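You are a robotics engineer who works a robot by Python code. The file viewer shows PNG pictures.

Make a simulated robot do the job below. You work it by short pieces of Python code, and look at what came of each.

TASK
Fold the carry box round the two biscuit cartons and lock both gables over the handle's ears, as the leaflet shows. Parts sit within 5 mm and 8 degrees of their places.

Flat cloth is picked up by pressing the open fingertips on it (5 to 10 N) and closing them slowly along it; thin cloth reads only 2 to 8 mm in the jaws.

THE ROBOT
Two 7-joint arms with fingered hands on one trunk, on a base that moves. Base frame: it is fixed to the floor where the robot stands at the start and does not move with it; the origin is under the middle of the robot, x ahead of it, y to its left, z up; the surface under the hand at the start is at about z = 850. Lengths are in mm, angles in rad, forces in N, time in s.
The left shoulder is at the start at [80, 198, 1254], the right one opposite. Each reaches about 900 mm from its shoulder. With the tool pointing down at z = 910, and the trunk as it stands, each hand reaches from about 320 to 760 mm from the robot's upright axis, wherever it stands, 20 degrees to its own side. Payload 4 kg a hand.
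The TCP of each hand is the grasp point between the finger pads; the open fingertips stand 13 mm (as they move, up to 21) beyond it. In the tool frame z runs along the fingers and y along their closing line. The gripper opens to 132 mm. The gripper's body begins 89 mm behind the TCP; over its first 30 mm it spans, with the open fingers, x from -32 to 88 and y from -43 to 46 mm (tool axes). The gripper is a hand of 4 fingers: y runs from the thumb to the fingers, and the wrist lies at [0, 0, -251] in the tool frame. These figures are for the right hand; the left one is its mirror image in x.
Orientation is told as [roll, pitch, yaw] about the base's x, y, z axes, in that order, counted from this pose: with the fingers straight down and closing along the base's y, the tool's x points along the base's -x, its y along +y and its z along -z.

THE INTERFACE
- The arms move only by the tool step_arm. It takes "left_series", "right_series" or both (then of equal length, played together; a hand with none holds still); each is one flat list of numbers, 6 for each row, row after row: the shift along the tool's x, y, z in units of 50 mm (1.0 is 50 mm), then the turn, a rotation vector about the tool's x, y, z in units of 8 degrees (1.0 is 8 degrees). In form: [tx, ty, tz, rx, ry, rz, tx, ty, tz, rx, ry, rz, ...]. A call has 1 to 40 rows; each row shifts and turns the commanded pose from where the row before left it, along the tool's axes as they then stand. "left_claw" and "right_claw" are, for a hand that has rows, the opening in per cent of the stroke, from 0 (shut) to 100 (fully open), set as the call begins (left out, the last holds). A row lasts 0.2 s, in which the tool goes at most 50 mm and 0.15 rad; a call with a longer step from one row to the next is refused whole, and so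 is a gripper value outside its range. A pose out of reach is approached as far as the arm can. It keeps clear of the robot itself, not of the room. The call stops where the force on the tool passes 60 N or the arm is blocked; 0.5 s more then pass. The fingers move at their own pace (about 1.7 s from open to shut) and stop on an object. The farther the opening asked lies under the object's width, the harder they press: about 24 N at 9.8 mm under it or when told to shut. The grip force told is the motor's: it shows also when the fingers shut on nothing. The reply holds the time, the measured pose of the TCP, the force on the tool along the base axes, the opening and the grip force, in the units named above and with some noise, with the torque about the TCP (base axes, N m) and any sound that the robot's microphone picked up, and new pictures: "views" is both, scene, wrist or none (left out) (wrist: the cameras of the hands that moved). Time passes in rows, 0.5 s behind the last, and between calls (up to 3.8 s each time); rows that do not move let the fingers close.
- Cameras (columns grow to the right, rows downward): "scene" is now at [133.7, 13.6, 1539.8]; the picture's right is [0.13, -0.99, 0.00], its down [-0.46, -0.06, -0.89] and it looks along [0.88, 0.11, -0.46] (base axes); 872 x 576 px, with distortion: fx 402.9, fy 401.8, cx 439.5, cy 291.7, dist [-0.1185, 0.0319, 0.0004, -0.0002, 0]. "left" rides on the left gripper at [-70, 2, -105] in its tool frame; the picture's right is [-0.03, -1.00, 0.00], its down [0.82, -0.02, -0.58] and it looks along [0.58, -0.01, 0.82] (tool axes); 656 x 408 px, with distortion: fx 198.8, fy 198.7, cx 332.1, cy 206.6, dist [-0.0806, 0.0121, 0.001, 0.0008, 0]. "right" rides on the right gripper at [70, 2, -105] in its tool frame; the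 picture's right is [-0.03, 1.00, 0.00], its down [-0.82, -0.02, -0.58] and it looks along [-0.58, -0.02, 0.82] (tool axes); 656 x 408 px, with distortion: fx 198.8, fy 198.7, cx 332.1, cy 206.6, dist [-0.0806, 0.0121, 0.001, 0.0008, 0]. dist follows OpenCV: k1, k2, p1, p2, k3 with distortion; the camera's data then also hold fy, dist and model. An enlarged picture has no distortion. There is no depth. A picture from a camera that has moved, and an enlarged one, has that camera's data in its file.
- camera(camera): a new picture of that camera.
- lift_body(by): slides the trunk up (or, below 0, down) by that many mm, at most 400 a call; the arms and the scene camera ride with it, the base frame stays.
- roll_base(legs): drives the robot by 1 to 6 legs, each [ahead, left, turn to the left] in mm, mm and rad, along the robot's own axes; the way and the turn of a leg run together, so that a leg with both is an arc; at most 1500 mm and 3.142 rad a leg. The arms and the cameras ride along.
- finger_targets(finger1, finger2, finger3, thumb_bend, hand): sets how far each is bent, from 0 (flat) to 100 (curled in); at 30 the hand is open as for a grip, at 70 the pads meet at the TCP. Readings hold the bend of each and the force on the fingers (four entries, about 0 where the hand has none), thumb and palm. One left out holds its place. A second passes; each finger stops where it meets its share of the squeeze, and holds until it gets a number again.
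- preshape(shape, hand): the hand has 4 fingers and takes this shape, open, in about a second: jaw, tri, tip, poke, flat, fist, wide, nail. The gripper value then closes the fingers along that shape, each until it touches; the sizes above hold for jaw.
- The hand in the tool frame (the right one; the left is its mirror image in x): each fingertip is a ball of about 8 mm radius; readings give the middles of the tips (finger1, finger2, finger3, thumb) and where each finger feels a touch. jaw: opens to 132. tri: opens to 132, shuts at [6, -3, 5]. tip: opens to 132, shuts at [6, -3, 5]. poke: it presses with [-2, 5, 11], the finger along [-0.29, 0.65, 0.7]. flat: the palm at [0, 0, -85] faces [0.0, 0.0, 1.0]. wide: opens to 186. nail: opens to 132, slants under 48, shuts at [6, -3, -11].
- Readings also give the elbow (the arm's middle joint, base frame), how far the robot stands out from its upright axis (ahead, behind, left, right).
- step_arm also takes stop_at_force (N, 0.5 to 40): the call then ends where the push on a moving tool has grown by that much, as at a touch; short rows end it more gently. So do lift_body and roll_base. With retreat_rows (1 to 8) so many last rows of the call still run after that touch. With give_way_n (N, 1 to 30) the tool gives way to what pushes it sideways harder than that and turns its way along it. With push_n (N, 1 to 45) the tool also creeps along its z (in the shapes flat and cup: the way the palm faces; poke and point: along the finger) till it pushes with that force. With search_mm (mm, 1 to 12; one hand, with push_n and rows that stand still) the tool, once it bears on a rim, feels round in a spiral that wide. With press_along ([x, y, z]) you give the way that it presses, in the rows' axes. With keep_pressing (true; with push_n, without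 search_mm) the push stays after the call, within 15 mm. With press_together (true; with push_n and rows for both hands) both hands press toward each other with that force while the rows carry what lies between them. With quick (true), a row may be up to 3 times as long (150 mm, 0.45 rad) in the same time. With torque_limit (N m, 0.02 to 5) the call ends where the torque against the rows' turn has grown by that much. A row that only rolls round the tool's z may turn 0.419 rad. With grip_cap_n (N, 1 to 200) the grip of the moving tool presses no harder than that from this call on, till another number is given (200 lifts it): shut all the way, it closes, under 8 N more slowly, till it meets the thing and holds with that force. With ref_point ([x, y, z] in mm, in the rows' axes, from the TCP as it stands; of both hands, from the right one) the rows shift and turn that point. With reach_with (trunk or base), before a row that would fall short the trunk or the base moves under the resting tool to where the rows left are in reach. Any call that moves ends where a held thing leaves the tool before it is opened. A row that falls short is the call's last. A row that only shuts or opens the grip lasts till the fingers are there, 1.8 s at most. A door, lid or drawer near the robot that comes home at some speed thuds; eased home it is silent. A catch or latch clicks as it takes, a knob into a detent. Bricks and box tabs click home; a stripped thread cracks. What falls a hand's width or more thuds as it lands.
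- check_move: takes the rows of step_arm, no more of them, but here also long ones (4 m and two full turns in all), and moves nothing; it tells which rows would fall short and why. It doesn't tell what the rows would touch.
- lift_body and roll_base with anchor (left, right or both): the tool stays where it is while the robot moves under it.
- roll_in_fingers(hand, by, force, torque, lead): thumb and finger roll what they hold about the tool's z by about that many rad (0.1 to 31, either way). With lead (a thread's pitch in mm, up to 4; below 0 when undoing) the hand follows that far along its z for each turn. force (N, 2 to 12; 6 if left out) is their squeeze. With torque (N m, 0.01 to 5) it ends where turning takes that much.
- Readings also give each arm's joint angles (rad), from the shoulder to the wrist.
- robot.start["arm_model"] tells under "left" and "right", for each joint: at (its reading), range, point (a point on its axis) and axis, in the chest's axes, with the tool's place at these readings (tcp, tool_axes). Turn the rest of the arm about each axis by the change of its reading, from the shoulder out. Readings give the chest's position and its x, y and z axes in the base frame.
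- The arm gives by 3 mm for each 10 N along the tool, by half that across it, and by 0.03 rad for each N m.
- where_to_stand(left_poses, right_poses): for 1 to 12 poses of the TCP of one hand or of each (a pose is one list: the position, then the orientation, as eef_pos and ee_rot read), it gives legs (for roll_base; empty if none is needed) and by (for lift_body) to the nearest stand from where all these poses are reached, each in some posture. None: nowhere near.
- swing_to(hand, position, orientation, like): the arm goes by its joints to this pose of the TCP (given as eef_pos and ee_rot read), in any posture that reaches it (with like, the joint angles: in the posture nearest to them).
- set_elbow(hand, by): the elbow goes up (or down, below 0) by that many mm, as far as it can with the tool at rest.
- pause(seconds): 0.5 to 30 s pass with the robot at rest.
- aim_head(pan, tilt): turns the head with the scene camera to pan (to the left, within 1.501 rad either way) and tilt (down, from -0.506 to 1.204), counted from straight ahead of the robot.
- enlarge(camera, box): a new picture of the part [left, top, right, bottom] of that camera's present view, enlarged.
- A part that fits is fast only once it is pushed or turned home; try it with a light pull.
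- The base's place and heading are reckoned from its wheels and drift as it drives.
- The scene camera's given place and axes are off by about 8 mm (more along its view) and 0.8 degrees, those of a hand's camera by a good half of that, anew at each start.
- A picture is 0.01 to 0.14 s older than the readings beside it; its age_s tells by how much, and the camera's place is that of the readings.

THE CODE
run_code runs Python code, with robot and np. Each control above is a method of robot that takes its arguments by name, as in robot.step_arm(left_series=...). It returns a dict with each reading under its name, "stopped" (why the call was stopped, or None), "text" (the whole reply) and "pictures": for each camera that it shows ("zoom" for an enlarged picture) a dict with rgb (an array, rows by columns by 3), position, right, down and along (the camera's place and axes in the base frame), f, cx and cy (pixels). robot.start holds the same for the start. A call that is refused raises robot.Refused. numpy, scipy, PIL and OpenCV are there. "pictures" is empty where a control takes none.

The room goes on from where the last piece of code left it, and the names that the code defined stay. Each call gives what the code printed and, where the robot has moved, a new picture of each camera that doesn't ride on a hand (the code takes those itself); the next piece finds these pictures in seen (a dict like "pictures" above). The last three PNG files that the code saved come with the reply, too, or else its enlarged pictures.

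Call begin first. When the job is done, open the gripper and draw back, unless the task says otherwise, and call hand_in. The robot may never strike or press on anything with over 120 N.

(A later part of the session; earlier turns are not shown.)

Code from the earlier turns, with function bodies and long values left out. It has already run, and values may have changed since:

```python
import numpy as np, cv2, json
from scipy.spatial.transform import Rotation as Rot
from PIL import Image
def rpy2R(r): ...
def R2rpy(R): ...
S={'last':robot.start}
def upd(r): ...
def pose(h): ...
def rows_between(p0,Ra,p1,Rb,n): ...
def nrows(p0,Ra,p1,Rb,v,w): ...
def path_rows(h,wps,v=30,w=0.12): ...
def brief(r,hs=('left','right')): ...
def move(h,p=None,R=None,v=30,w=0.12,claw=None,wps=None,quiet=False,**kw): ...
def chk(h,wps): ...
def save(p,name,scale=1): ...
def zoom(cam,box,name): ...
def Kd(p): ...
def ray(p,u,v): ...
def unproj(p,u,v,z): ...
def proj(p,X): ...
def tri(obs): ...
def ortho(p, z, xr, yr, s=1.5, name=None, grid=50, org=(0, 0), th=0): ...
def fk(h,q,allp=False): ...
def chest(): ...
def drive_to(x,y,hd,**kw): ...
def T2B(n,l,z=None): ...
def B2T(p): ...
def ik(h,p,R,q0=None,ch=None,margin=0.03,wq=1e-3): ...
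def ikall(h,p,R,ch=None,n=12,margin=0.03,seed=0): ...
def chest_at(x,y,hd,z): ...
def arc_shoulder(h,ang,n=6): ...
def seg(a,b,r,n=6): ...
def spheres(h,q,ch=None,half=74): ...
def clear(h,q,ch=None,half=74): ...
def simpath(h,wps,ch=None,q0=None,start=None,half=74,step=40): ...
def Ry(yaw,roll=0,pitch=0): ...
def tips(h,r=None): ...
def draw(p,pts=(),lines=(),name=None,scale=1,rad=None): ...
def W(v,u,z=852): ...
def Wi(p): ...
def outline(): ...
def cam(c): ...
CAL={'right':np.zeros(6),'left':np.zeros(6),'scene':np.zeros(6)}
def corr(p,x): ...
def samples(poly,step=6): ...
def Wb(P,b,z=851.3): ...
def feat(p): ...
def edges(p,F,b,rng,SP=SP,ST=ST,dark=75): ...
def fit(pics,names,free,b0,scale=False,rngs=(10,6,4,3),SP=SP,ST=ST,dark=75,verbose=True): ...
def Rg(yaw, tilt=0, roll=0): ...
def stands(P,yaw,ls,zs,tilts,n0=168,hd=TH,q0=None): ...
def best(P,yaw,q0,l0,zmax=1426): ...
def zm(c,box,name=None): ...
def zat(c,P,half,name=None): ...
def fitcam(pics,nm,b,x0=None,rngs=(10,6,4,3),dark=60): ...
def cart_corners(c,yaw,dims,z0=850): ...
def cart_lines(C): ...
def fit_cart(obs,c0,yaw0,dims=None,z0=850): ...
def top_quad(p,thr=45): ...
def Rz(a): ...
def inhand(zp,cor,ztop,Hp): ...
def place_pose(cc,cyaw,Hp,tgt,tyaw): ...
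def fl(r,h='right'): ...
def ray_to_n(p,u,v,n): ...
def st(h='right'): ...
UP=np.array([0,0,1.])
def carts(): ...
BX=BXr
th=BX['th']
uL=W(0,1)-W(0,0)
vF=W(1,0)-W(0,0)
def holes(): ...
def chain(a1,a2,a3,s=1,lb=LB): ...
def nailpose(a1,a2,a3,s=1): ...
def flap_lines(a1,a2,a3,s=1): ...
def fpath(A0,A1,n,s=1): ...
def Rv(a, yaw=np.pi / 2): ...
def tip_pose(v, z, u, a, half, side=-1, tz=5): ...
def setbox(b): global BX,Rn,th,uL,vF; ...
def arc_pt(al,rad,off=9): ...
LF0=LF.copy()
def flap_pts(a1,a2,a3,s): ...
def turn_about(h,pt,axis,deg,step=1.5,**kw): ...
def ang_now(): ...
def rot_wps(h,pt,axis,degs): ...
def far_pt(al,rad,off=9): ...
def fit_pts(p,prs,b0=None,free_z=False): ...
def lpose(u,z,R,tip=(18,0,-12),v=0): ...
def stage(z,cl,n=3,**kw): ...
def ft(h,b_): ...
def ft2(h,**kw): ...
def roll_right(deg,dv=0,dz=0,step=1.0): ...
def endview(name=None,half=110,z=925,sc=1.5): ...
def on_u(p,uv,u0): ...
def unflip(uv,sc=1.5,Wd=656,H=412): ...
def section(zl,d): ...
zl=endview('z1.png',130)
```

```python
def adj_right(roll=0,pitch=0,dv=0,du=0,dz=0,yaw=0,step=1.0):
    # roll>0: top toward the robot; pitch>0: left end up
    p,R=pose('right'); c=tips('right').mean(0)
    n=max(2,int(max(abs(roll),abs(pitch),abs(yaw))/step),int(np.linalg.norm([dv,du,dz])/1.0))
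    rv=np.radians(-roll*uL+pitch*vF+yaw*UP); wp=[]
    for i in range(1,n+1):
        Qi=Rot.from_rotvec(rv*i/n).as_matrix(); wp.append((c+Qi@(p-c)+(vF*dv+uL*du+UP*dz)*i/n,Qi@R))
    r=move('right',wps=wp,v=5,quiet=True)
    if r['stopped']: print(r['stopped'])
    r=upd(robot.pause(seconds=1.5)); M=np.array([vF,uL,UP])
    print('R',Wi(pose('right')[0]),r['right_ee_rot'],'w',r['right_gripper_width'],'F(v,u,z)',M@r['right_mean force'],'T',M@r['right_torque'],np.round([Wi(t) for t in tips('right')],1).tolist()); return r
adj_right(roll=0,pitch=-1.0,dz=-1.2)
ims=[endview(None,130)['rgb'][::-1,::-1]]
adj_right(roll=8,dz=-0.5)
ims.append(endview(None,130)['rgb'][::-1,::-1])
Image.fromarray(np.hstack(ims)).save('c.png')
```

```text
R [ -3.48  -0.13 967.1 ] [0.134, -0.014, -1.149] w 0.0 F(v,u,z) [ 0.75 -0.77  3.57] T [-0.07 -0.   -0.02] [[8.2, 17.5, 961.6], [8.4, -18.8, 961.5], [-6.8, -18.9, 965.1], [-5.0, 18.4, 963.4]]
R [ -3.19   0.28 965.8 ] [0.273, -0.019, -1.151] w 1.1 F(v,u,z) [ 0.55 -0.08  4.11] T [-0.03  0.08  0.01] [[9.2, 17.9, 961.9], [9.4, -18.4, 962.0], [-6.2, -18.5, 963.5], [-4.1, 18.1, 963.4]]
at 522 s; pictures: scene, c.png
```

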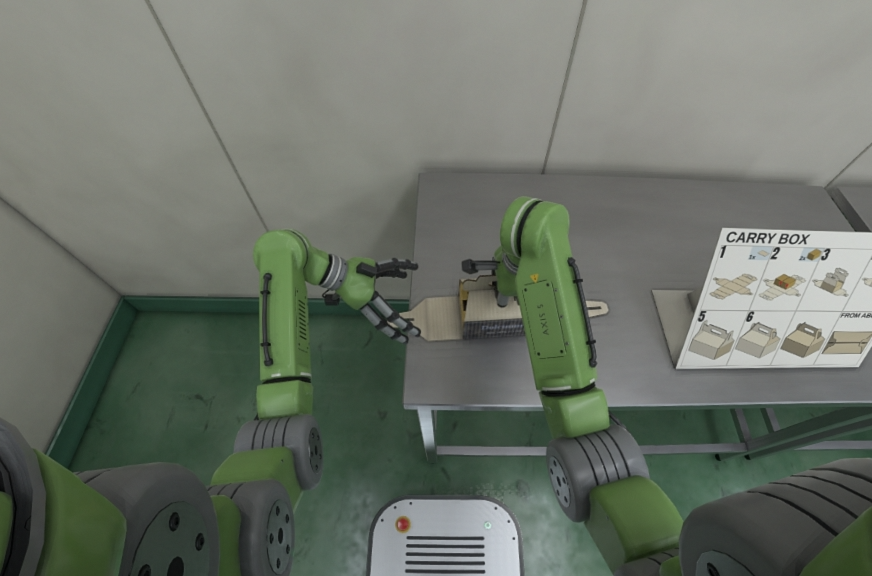

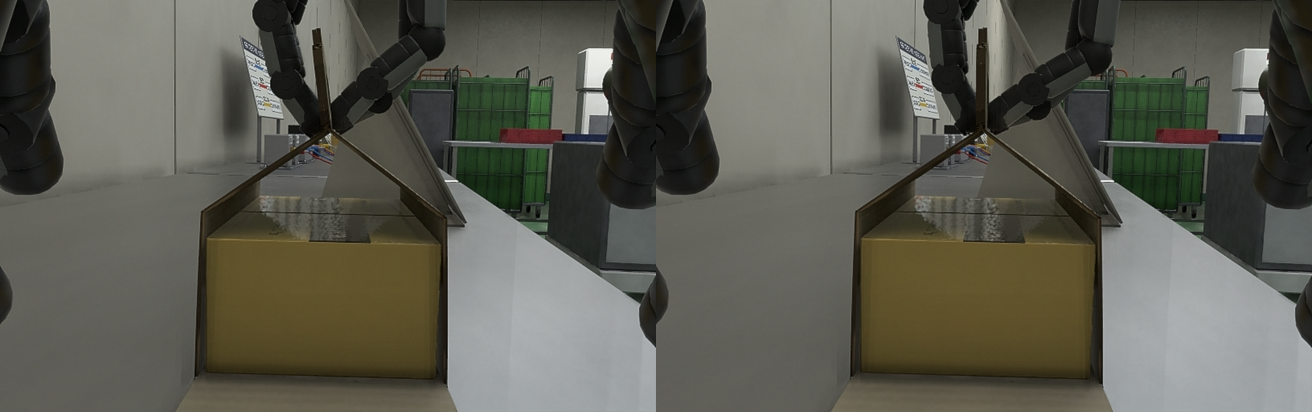

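```python
adj_right(roll=6)
ims=[endview(None,130)['rgb'][::-1,::-1]]
adj_right(roll=-10)
ims.append(endview(None,130)['rgb'][::-1,::-1])
adj_right(roll=-6)
ims.append(endview(None,130)['rgb'][::-1,::-1])
Image.fromarray(np.hstack([i[:,130:530] for i in ims])).save('c.png')
```

```text
R [ -2.99   0.96 964.6 ] [0.378, -0.016, -1.152] w 1.4 F(v,u,z) [-0.47 -1.    3.84] T [-0.    0.11  0.06] [[9.7, 18.6, 962.0], [9.9, -17.7, 962.1], [-5.7, -17.8, 961.9], [-3.7, 18.8, 962.2]]
R [ -3.81   0.12 966.3 ] [0.211, -0.021, -1.149] w 1.4 F(v,u,z) [ 0.31 -0.62  3.62] T [-0.1   0.   -0.02] [[8.3, 17.7, 961.6], [8.5, -18.6, 961.8], [-7.0, -18.6, 964.2], [-4.9, 18.0, 963.9]]
R [ -3.67   0.17 966.7 ] [0.104, -0.02, -1.147] w 1.5 F(v,u,z) [0.97 1.03 2.84] T [-0.03 -0.01 -0.01] [[7.8, 17.8, 960.7], [8.1, -18.5, 960.9], [-6.2, -17.9, 964.1], [-5.5, 17.0, 964.6]]
at 532 s; pictures: scene, c.png
```

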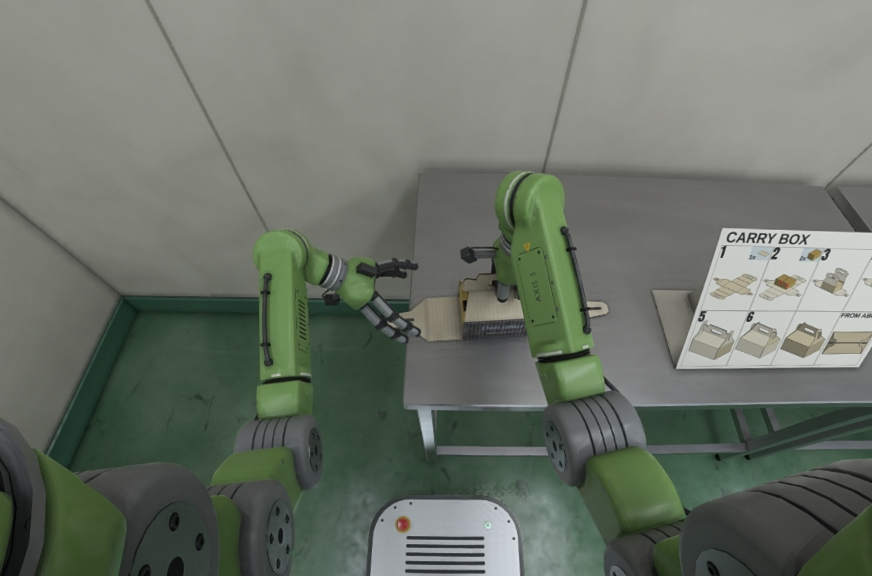

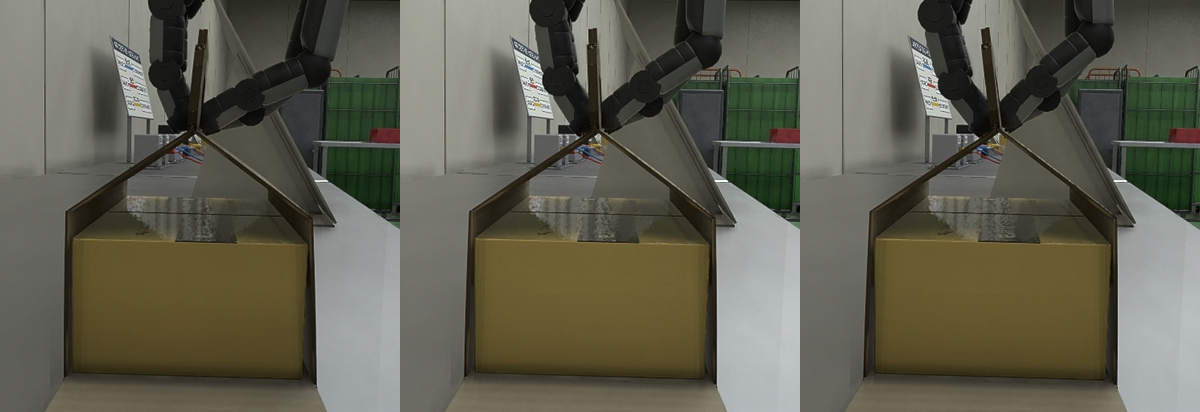

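```python
adj_right(roll=10.5)
zl=endview('z1.png',130)
LF=LF0.copy()
c=tips('right').mean(0)
w=rot_wps('right',c,UP,[20,40,60,80,100,120,140,160,180]); simpath('right',w,half=10); chk('right',w); print(S['last']['right_joint angles'],S['last']['chest position'])
```

```text
R [ -3.32   0.23 964.6 ] [0.287, -0.016, -1.153] w 1.1 F(v,u,z) [-0.34  0.71  4.23] T [-0.11  0.06 -0.01] [[9.1, 17.8, 960.9], [9.2, -18.5, 960.9], [-6.0, -17.3, 962.4], [-4.7, 17.1, 962.2]]
  -> [632. 237. 965.] q [-0.15 -0.2   0.89  1.35  2.43  2.19  2.12] err 0 0.00 clear leaflet,wall,table [292. 405. 132.]
  -> [633. 235. 965.] q [-0.09 -0.19  0.92  1.28  2.52  2.22  1.73] err 0 0.00 clear leaflet,wall,table [274. 405. 132.]
  -> [635. 234. 965.] q [-0.05 -0.14  0.96  1.15  2.56  2.29  1.32] err 0 0.00 clear leaflet,wall,table [256. 406. 132.]
  -> [636. 234. 965.] q [-0.02 -0.07  1.    0.99  2.55  2.36  0.91] err 0 0.00 clear leaflet,wall,table [246. 405. 132.]
  -> [638. 234. 965.] q [-0.02  0.02  1.04  0.8   2.51  2.43  0.51] err 0 0.00 clear leaflet,wall,table [244. 383. 132.]
  -> [640. 234. 965.] q [-0.04  0.12  1.07  0.59  2.45  2.47  0.13] err 0 0.00 clear leaflet,wall,table [247. 359. 132.]
  -> [641. 236. 965.] q [-0.07  0.23  1.08  0.41  2.39  2.47 -0.21] err 0 0.00 clear leaflet,wall,table [247. 339. 132.]
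  -> [642. 237. 965.] q [-0.11  0.32  1.08  0.25  2.33  2.45 -0.52] err 0 0.00 clear leaflet,wall,table [246. 327. 132.]
  -> [642. 239. 965.] q [-0.16  0.38  1.08  0.13  2.28  2.4  -0.81] err 0 0.00 clear leaflet,wall,table [251. 323. 132.]
every row is in reach
right fingertips at the last pose, as now bent (base frame): [[531.0, 407.0, 959.0], [517.0, 440.0, 960.0], [530.0, 446.0, 960.0], [544.0, 414.0, 960.0]]
[-0.218, -0.195, 0.864, 1.386, 2.297, 2.215, 2.487] [-9.4, 349.3, 1371.4]
at 536 s; pictures: scene, z1.png
```

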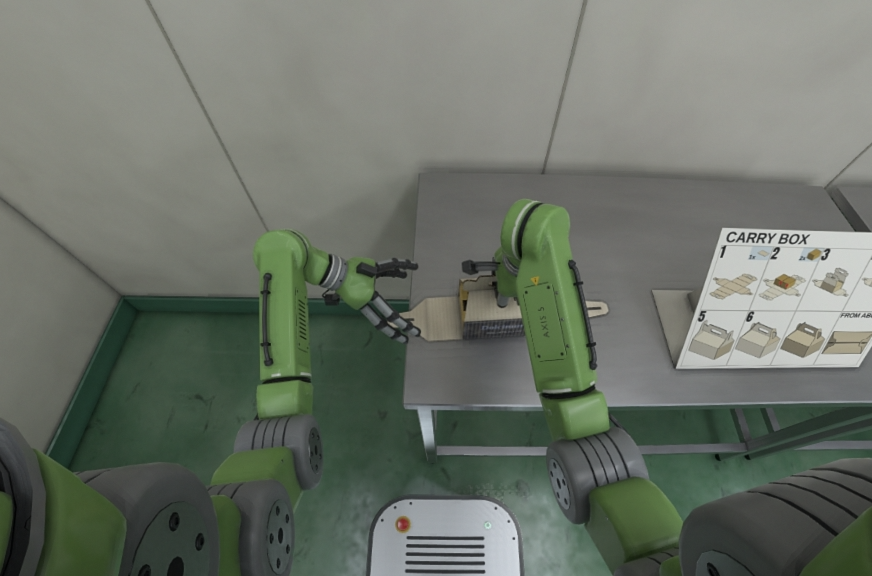

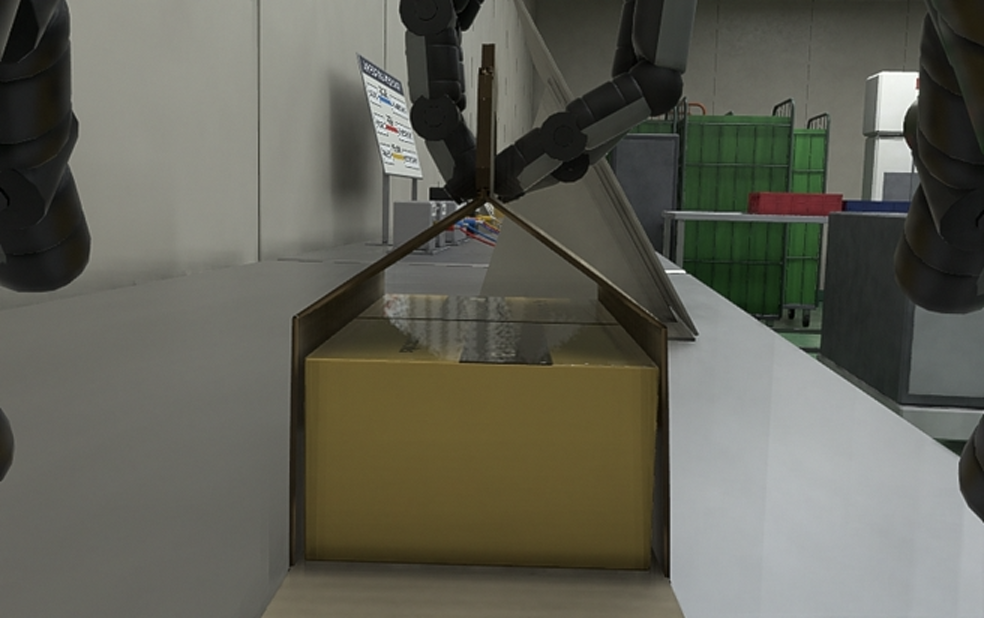

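```python
BXr=dict(BX)
zl=zm('left',[230,5,440,175]); draw(zl,[],outline(),'z1.png',1.5); save(zl,'z2.png',1.5)
for tl in (0.6,0.8,1.0,1.15):
    R=Rg(th+np.pi/2,tl); P=lpose(212,828,R,tip=(18,0,5)); q,ep,er=ik('left',P,R); print(tl,Wi(P),q,round(ep,1),round(er,3))
```

```text
0.6 [  0.   229.68 821.96] [ 0.14  0.21  0.15  1.22  1.25 -1.98 -2.54] 0.0 0.0
0.8 [  0.   228.13 818.57] [ 0.23  0.27  0.09  1.09  1.42 -1.95 -2.7 ] 0.0 0.0
1.0 [  0.   225.93 815.56] [ 0.29  0.38  0.01  0.89  1.59 -1.94 -2.88] 0.0 0.0
1.15 [  0.   223.92 813.61] [ 0.32  0.54 -0.21  0.82  1.71 -1.95 -2.97] 5.0 0.026
at 536 s; pictures: z1.png, z2.png
```

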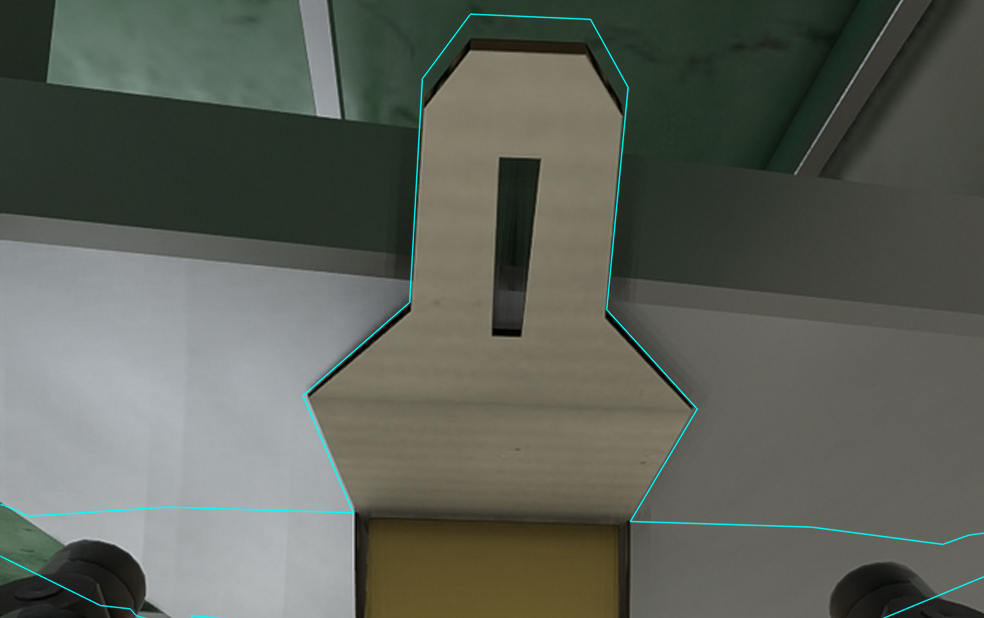

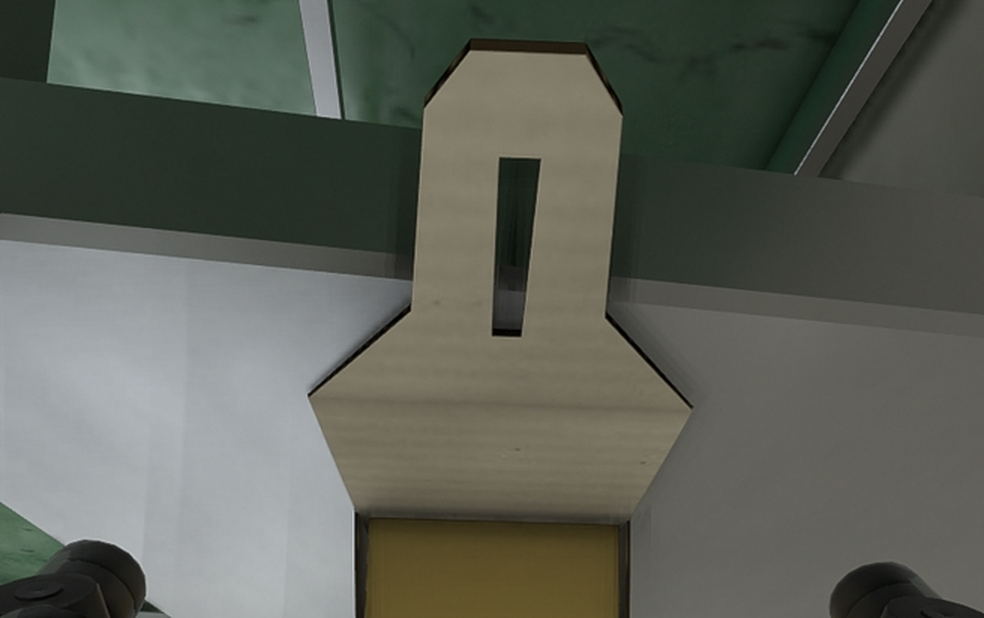

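```python
def sc15(uv): return ((uv[0]+0.5)/1.5-0.5,(uv[1]+0.5)/1.5-0.5)
prs=[((-8,243.8,852),(471,51)),((8,243.8,852),(585,54)),((-15.1,235.7,852),(425,109)),((15.1,235.7,852),(622,116)),((-21.2,192.4,852),(411,312)),((21.2,192.4,852),(605,318)),((-52.9,158.1,852),(308,397)),((52.9,158.1,852),(693,409)),((-52.9,86,852),(356,512)),((52.9,86,852),(630,521))]
bl=fit_pts(zl,[(a,sc15(b_)) for a,b_ in prs],free_z=True); setbox(bl); zt=852+bl[3]
for uv in [(499,157),(541,159),(492,336),(521,337)]: print('slot',Wi(unproj(zl,*sc15(uv),zt)))
for uv in [(0,241),(410,280),(612,303),(984,338)]: print('table edge',Wi(unproj(zl,*sc15(uv),zt-2)))
print('thickness',on_u(zl,sc15((528,40)),243.8),on_u(zl,sc15((528,52)),243.8))
```

```text
fit [531.47 421.25   0.43  -2.48] th 0.4253 res 2.5
slot [ -3.54 228.26 849.52]
slot [  3.54 228.19 849.52]
slot [ -3.45 185.72 849.52]
slot [  3.37 185.71 849.52]
table edge [-103.51  205.5   847.52]
table edge [-21.41 199.16 847.52]
table edge [ 22.84 194.67 847.52]
table edge [111.6  187.87 847.52]
thickness [ -0.03 847.67] [  0.01 849.64]
at 536 s; pictures: none, as the robot has not moved
```

```python
U0=86.6; ZH=849.0
def end_pt(al,rad,off=9.5):
    a=np.radians(al); return (U0+rad*np.cos(a)+off*np.sin(a), ZH+rad*np.sin(a)-off*np.cos(a))
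def gp(u,z,tl=0.9,v=0):
    R=Rg(th+np.pi/2,tl); return (lpose(u,z,R,tip=(18,0,5),v=v),R)
def end_lines(a1,a2,s=1):
    a=np.radians([a1,a2]); P0=np.array([U0,ZH]); P1=P0+71.5*np.array([np.cos(a[0]),np.sin(a[0])]); e=np.array([np.cos(a[1]),np.sin(a[1])])
    f=lambda v,q:W(v,s*q[0],q[1])
    L=[[f(k*52.9,P0),f(k*52.9,P1),f(k*21.2,P1+e*34.3),f(k*15.1,P1+e*77.6),f(k*8,P1+e*85.7),f(0,P1+e*85.7)] for k in (1,-1)]
    return L+[[f(52.9,P1),f(-52.9,P1)],[f(3.5,P1+e*27.6),f(3.5,P1+e*70.1),f(-3.5,P1+e*70.1),f(-3.5,P1+e*27.6),f(3.5,P1+e*27.6)]]
wl=[gp(224,900),gp(224,828)]
simpath('left',wl+[gp(*end_pt(a,134)) for a in (20,45,70,88)],half=38); chk('left',wl+[gp(*end_pt(a,134)) for a in (20,45,70,88)])
r=move('left',wps=wl[:1],v=15,claw=50)
r=move('left',wps=wl[1:],v=10,stop_at_force=3)
if not r['stopped']:
    r=upd(robot.step_arm(left_series=[0]*6*2,left_claw=6)); brief(r,('left',)); print(np.round([Wi(t) for t in tips('left')],1).tolist())
pl=corr(cam('left'),CAL['left']); draw(pl,tips('left'),end_lines(0,0),'c.png',1.5,rad=8)
zs=zat('scene',W(0,180,870),150,'z1.png')
```

```text
-> [612. 471. 889.] q [ 0.28  0.21  0.2   1.21  1.67 -2.19 -2.46] err 0 0.00 clear leaflet,wall,table [537. 417.  21.]
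  -> [612. 471. 817.] q [ 0.28  0.33  0.04  1.01  1.51 -1.95 -2.78] err 0 0.00 clear leaflet,wall,table [560. 418. -51.]
  -> [612. 463. 875.] q [ 0.26  0.21  0.18  1.18  1.62 -2.13 -2.52] err 0 0.00 clear leaflet,wall,table [551. 417. -22.]
  -> [615. 435. 926.] q [ 0.19  0.15  0.29  1.3   1.69 -2.2  -2.31] err 0 0.00 clear leaflet,wall,table [522. 414.  33.]
  -> [620. 389. 961.] q [ 0.09  0.12  0.34  1.38  1.68 -2.17 -2.18] err 0 0.00 clear leaflet,wall,table [476. 410.  76.]
  -> [625. 348. 972.] q [-0.01  0.13  0.34  1.4   1.62 -2.09 -2.14] err 0 0.00 clear leaflet,wall,table [435. 405.  99.]
every row is in reach
left fingertips at the last pose, as now bent (base frame): [[415.0, 503.0, 954.0], [424.0, 483.0, 982.0], [559.0, 544.0, 983.0], [550.0, 564.0, 955.0]]
left pos [434.6, 639.5, 889.5] rot [-0.008, 0.903, 1.986] F [0.1, 0.6, -1.3] w 65.8 gf 0.0 ff [0.0, 0.0, 0.0, 0.0, 0.1, 0.0]
left pos [432.1, 639.8, 815.8] rot [-0.008, 0.903, 1.986] F [-0.6, 0.6, 1.0] w 65.4 gf 0.1 ff [0.0, 0.0, 0.0, 0.0, 0.0, 0.0]
left pos [432.1, 639.7, 815.9] rot [-0.008, 0.903, 1.986] F [-0.2, -0.1, 1.3] w 6.5 gf 0.1 ff [0.0, 0.0, 0.0, 0.1, 0.0, 0.0]
[[-13.1, 246.5, 798.1], [-12.7, 224.9, 827.5], [11.9, 224.6, 827.0], [12.1, 246.2, 798.6]]
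at 543 s; pictures: scene, c.png, z1.png
```

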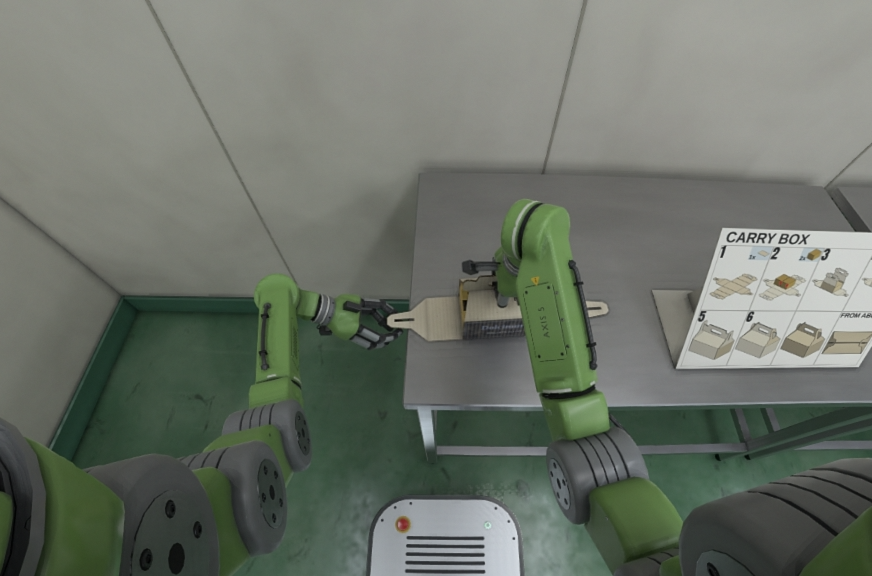

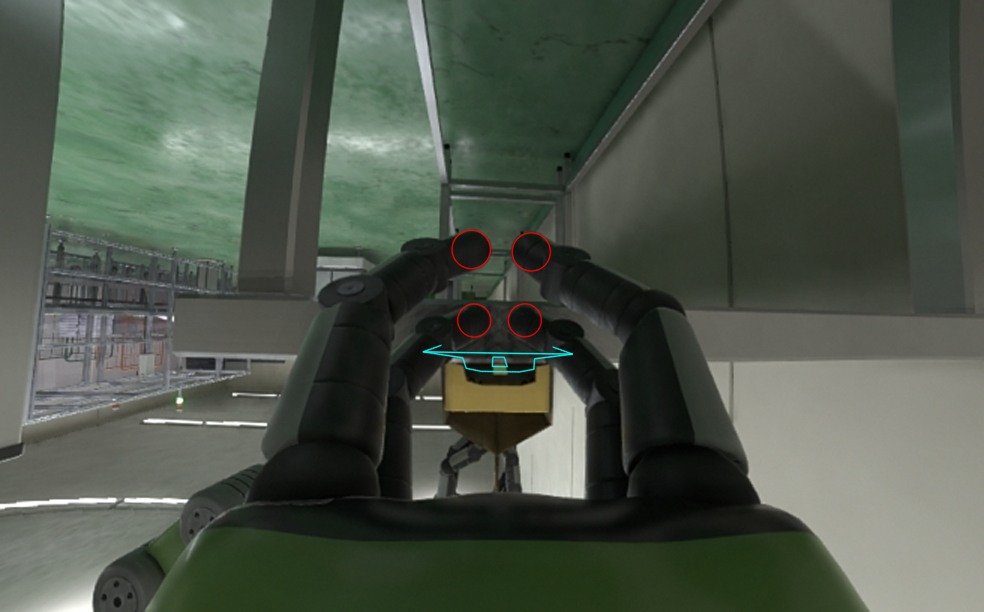

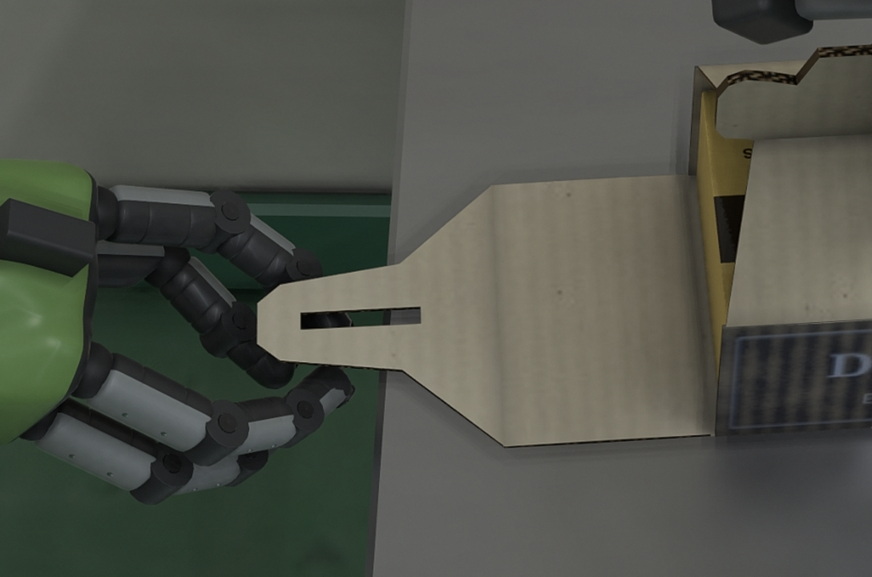

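```python
import inspect
p=cam('left'); save(p,'l.png') if False else None
from PIL import Image
Image.fromarray(p['rgb']).save('l.png')
p2=cam('scene'); Image.fromarray(p2['rgb']).save('s.png')
p3=cam('right'); Image.fromarray(p3['rgb']).save('r.png')
```

```text
at 543 s; pictures: l.png, s.png, r.png
```

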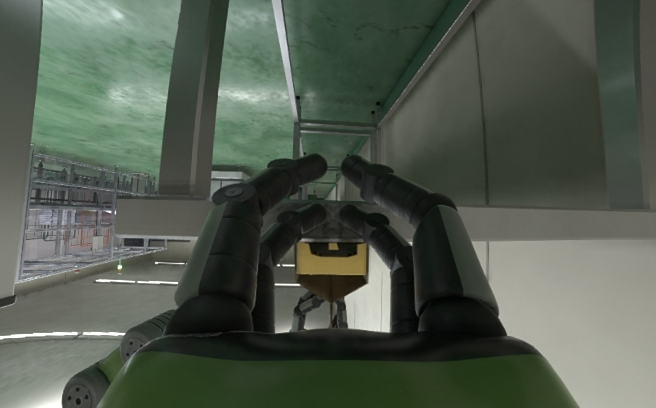

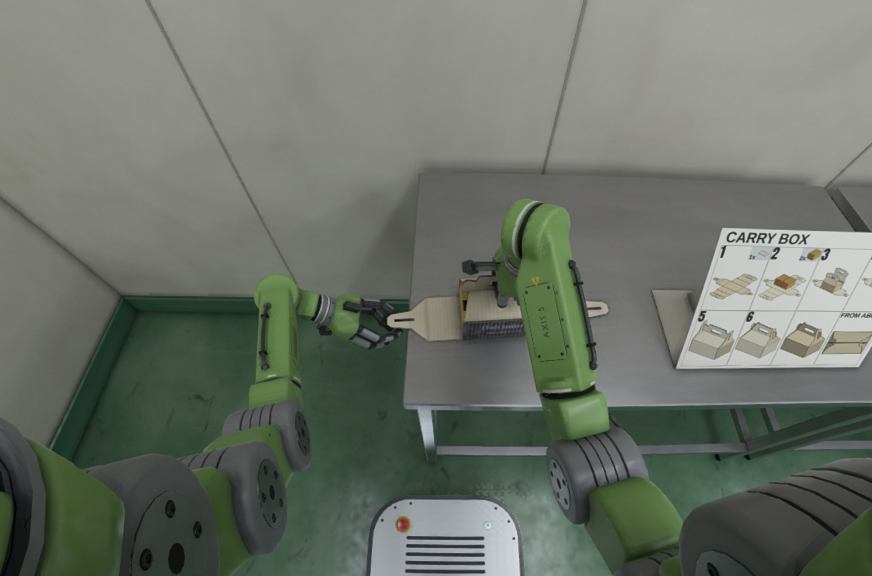

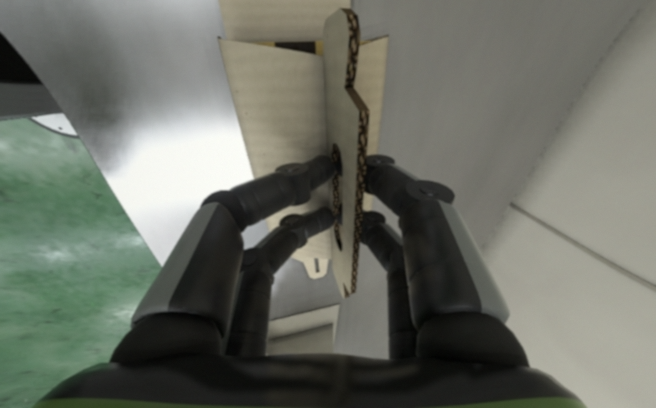

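```python
print(np.round([Wi(t) for t in tips('left')],1))
r=move('left',wps=[gp(*end_pt(a,134)) for a in (0,5,10,15,20,25,30)],v=20,stop_at_force=4)
print(np.round([Wi(t) for t in tips('left')],1)); brief(r,('right',))
z=zat('scene',W(0,120,900),170,'s.png')
```

```text
[[-13.1 246.5 798.1]
 [-12.7 224.9 827.5]
 [ 11.9 224.6 827. ]
 [ 12.1 246.2 798.6]]
left pos [440.5, 622.0, 896.8] rot [0.008, 0.902, 2.01] F [0.8, -0.1, -0.2] w 6.4 gf 0.0 ff [0.0, 0.4, 0.1, 0.0, 0.0, 0.0]
[[-13.  226.8 879.2]
 [-12.9 204.5 907.5]
 [ 12.5 205.2 907.7]
 [ 12.2 226.8 879.4]]
right pos [525.1, 425.1, 964.5] rot [0.287, -0.016, -1.153] F [-0.2, 0.5, 4.0] w 1.1 gf 11.8 ff [10.4, 11.1, 15.2, 0.0, 9.8, 0.1]
at 547 s; pictures: scene, s.png
```

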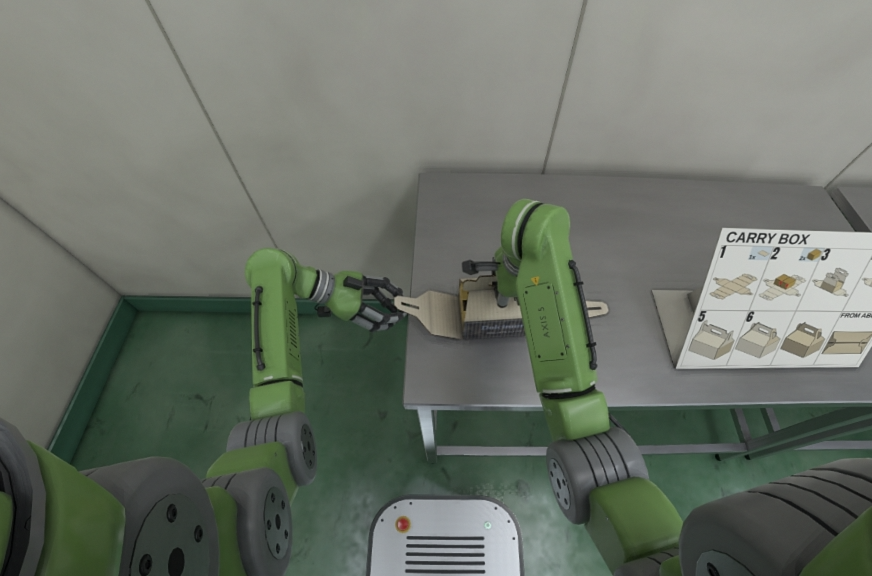

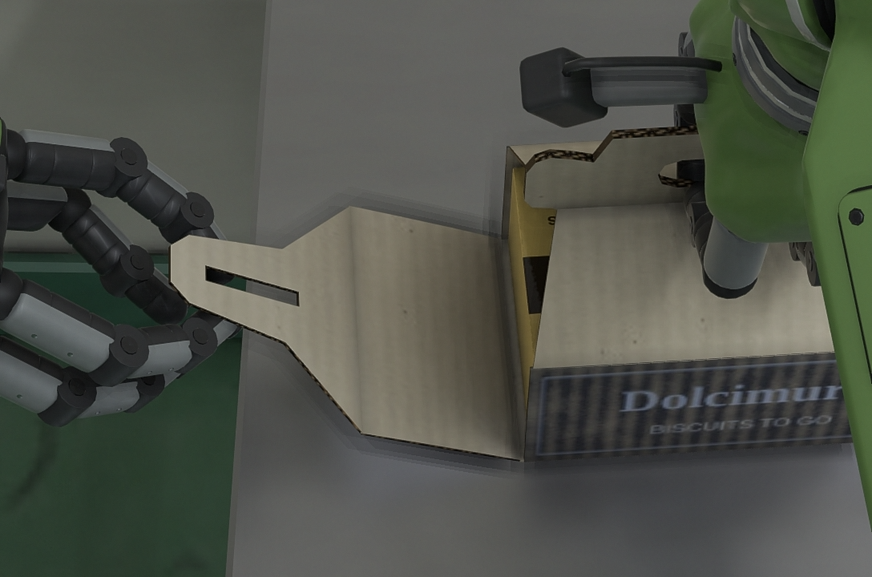

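```python
r=move('left',wps=[gp(*end_pt(a,134)) for a in (35,40,45,50,55,60,65,70)],v=20,stop_at_force=4)
print(np.round([Wi(t) for t in tips('left')],1)); brief(r,('right',))
z=zat('scene',W(0,100,930),150); draw(z,lines=end_lines(70,70),name='s.png')
p=corr(cam('left'),CAL['left']); im=draw(p,lines=end_lines(70,70),scale=2); Image.fromarray(im[::-1,::-1]).save('l.png')
p=corr(cam('right'),CAL['right']); draw(p,name='r.png',scale=1.5)
```

```text
left pos [467.7, 563.8, 961.3] rot [0.007, 0.896, 2.0] F [-0.8, 1.0, 0.0] w 6.2 gf 0.1 ff [0.0, 0.3, 0.1, 0.1, 0.0, 0.0]
[[-12.1 162.8 943.7]
 [-10.5 140.3 971.6]
 [ 13.2 140.8 972.1]
 [ 13.1 162.5 944. ]]
right pos [525.2, 425.0, 964.5] rot [0.287, -0.016, -1.153] F [-0.9, 1.3, 5.0] w 1.0 gf 12.0 ff [10.5, 11.3, 15.0, 0.0, 10.0, 0.0]
at 551 s; pictures: scene, s.png, l.png, r.png
```

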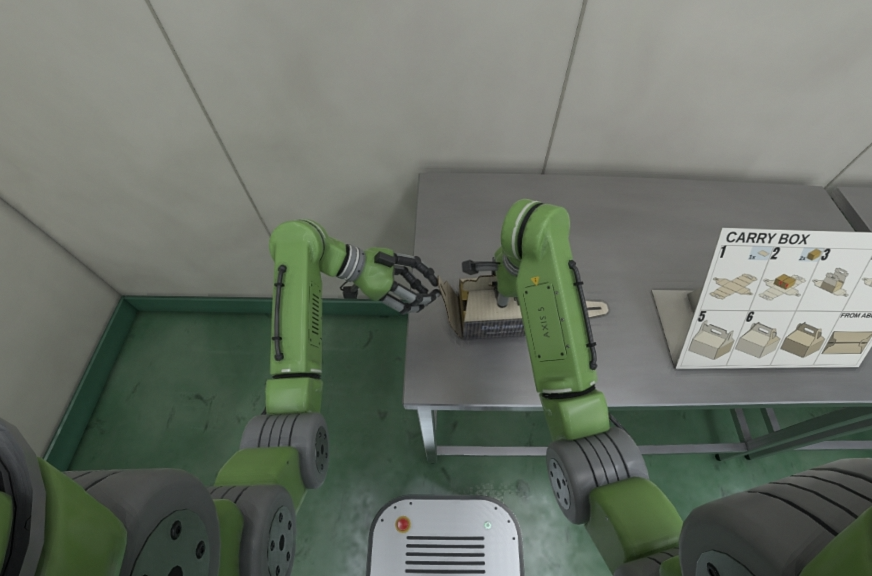

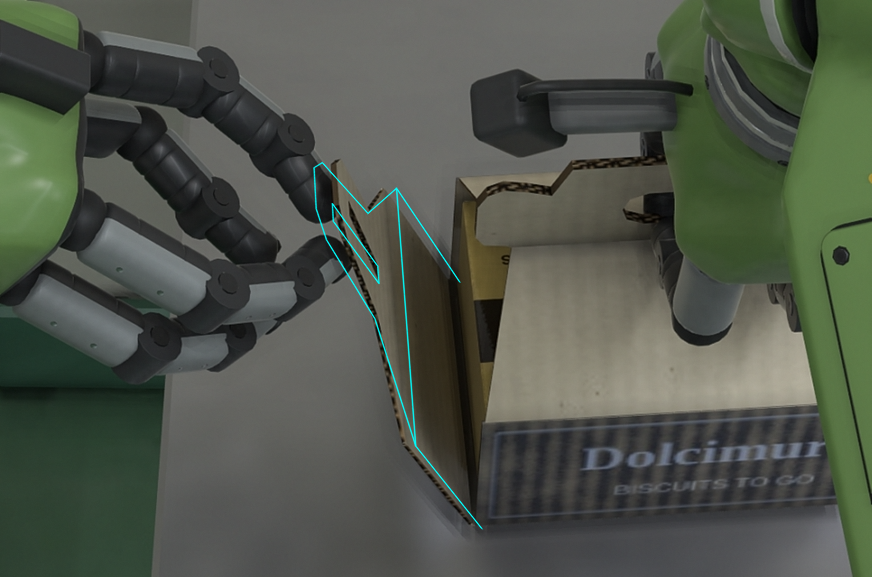

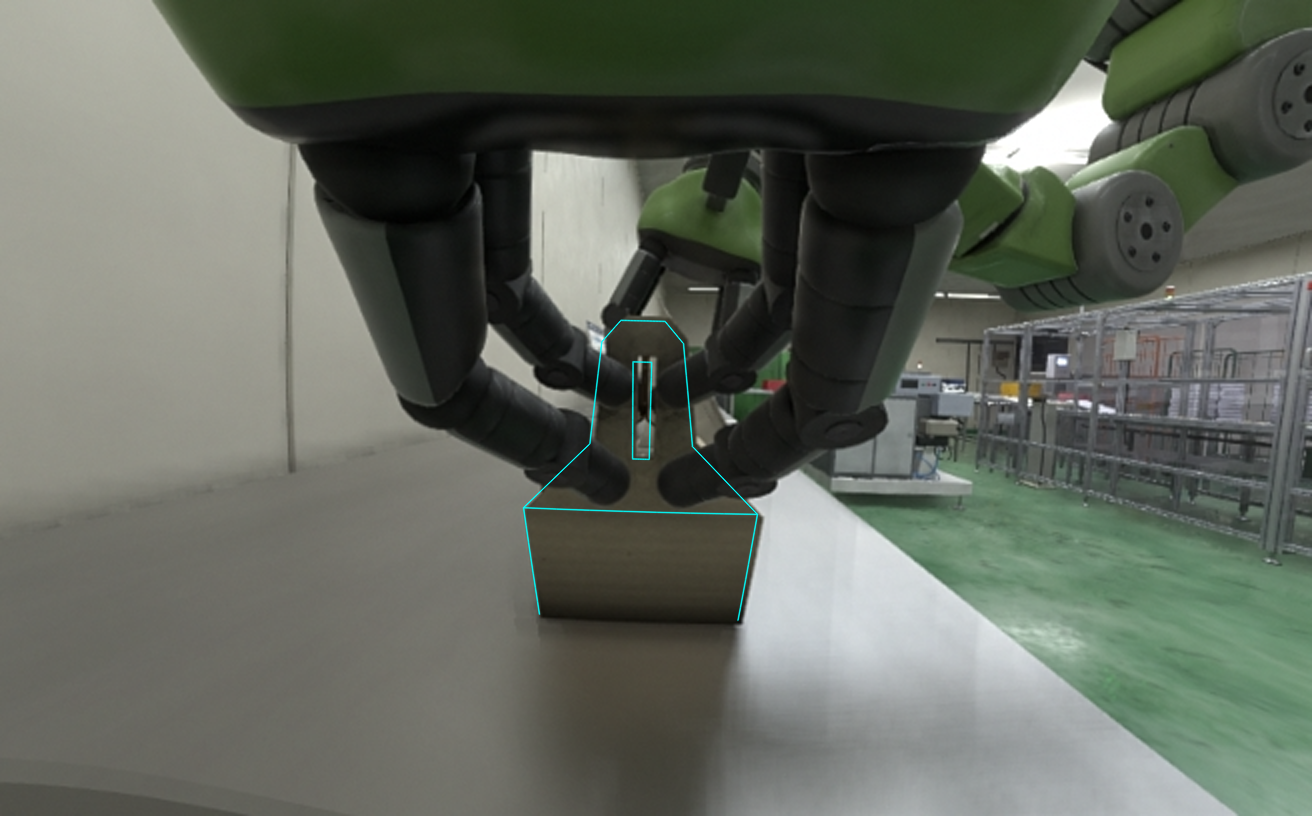

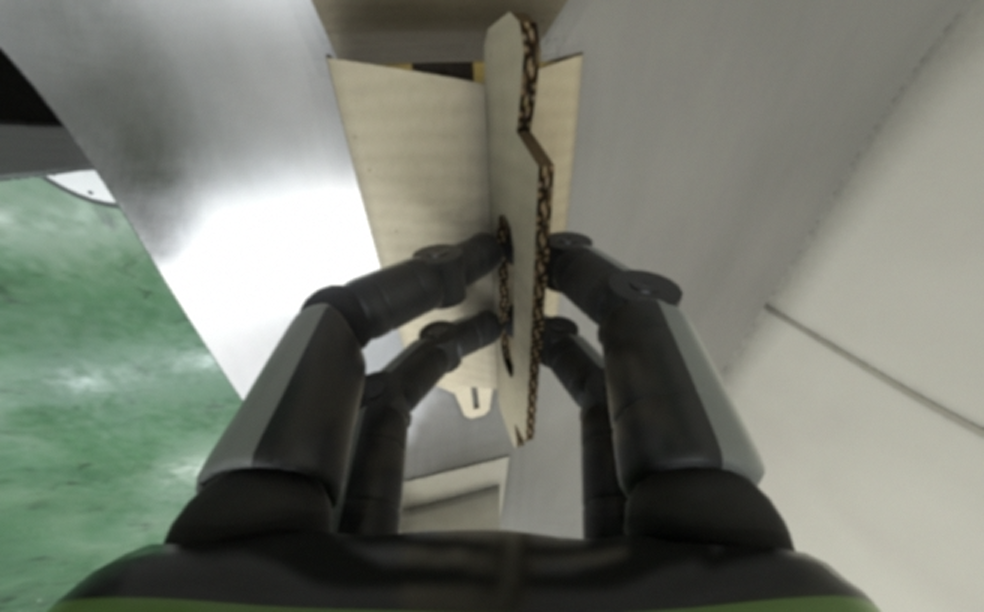

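```python
z=zat('scene',W(0,110,930),95); draw(z,lines=end_lines(64,80),name='s.png',scale=1.5)
zl=zat('left',W(0,120,950),90); im=draw(zl,lines=end_lines(64,80),scale=1.5); Image.fromarray(im[::-1,::-1]).save('l.png')
```

```text
at 551 s; pictures: s.png, l.png
```

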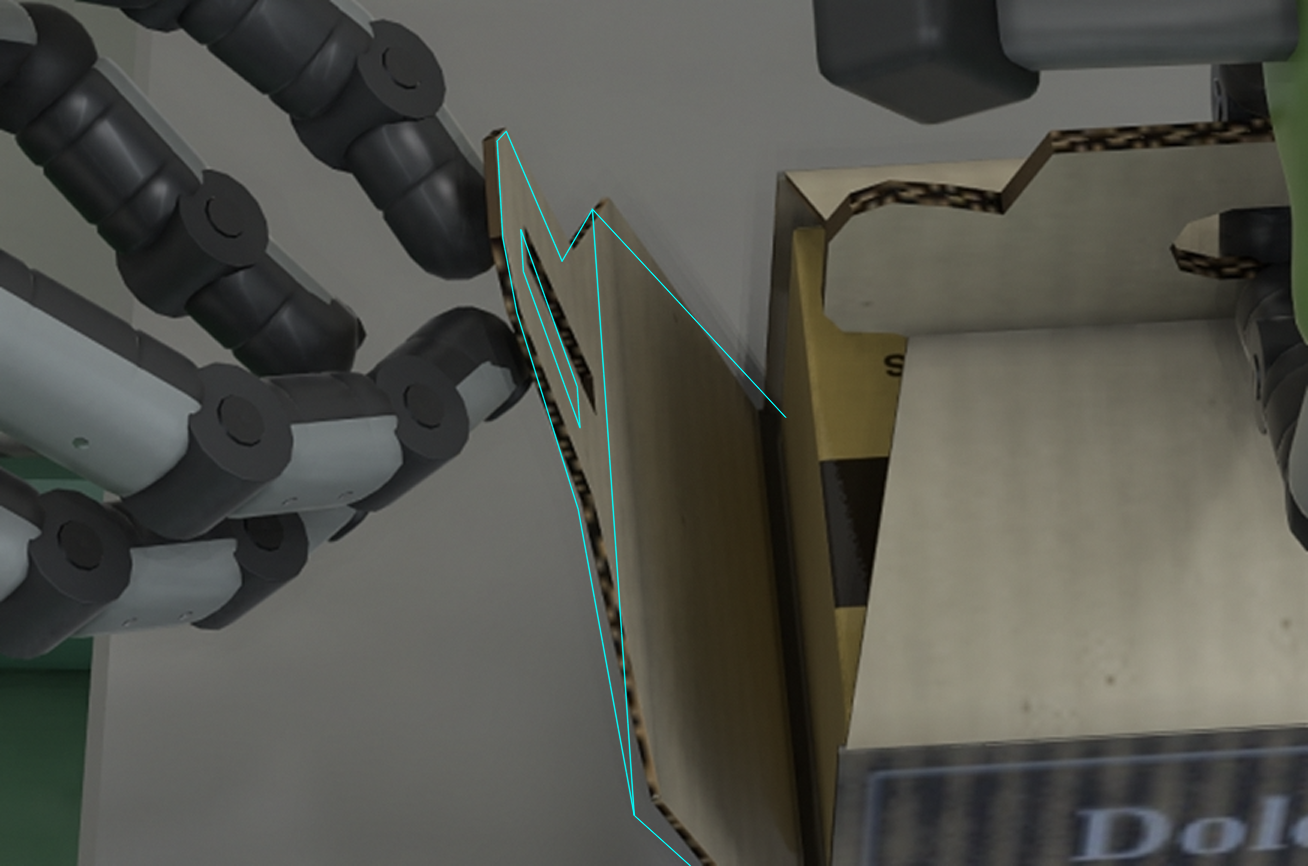

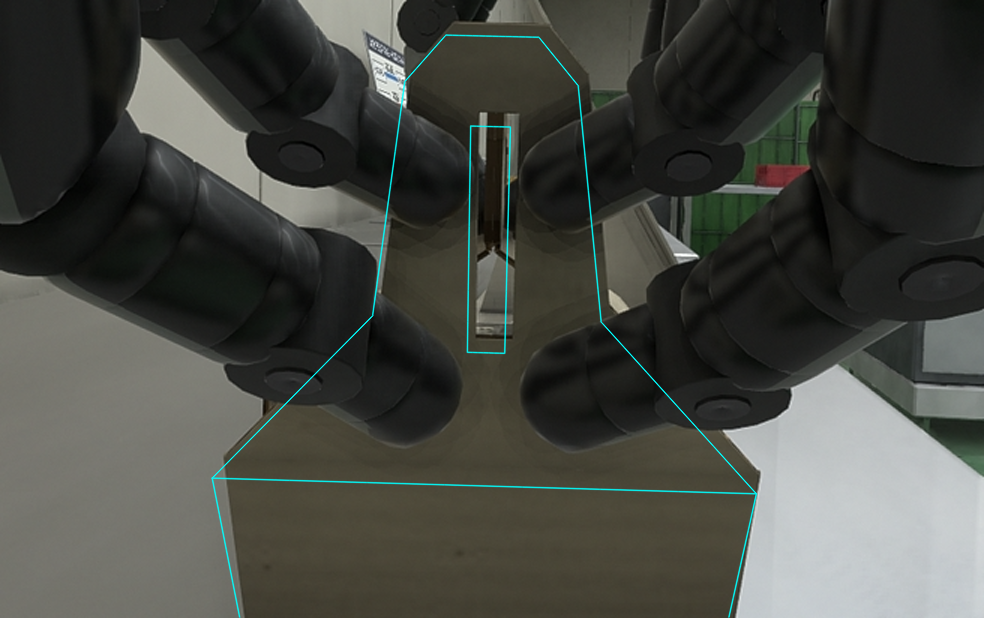

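```python
wp=[gp(*end_pt(a,rad)) for a,rad in ((72,125),(72,110),(72,95),(72,80),(74,68),(76,62),(80,62),(84,62))]
chk('left',wp)
r=move('left',wps=wp,v=20,stop_at_force=4)
print(np.round([Wi(t) for t in tips('left')],1)); brief(r,('right',))
z=zat('scene',W(0,100,930),120); draw(z,lines=end_lines(84,84),name='s.png',scale=1.3)
zl=zat('left',W(0,90,940),90); im=draw(zl,lines=end_lines(84,84),scale=1.5); Image.fromarray(im[::-1,::-1]).save('l.png')
```

```text
every row is in reach
left fingertips at the last pose, as now bent (base frame): [[470.0, 530.0, 880.0], [480.0, 510.0, 908.0], [500.0, 520.0, 909.0], [491.0, 540.0, 880.0]]
left pos [481.9, 528.3, 897.9] rot [-0.003, 0.899, 1.991] F [-0.4, 1.2, -0.4] w 6.5 gf 0.1 ff [0.0, 0.4, 0.4, 0.0, 0.0, 0.0]
[[-13.7 124.5 880.2]
 [-13.2 103.1 908.5]
 [ 11.4 102.6 908.9]
 [ 11.5 124.3 880.6]]
right pos [525.3, 424.9, 964.5] rot [0.287, -0.016, -1.153] F [-0.1, 0.1, 4.3] w 1.0 gf 11.5 ff [10.5, 11.2, 15.0, 0.0, 10.0, 0.0]
at 555 s; pictures: scene, s.png, l.png
```

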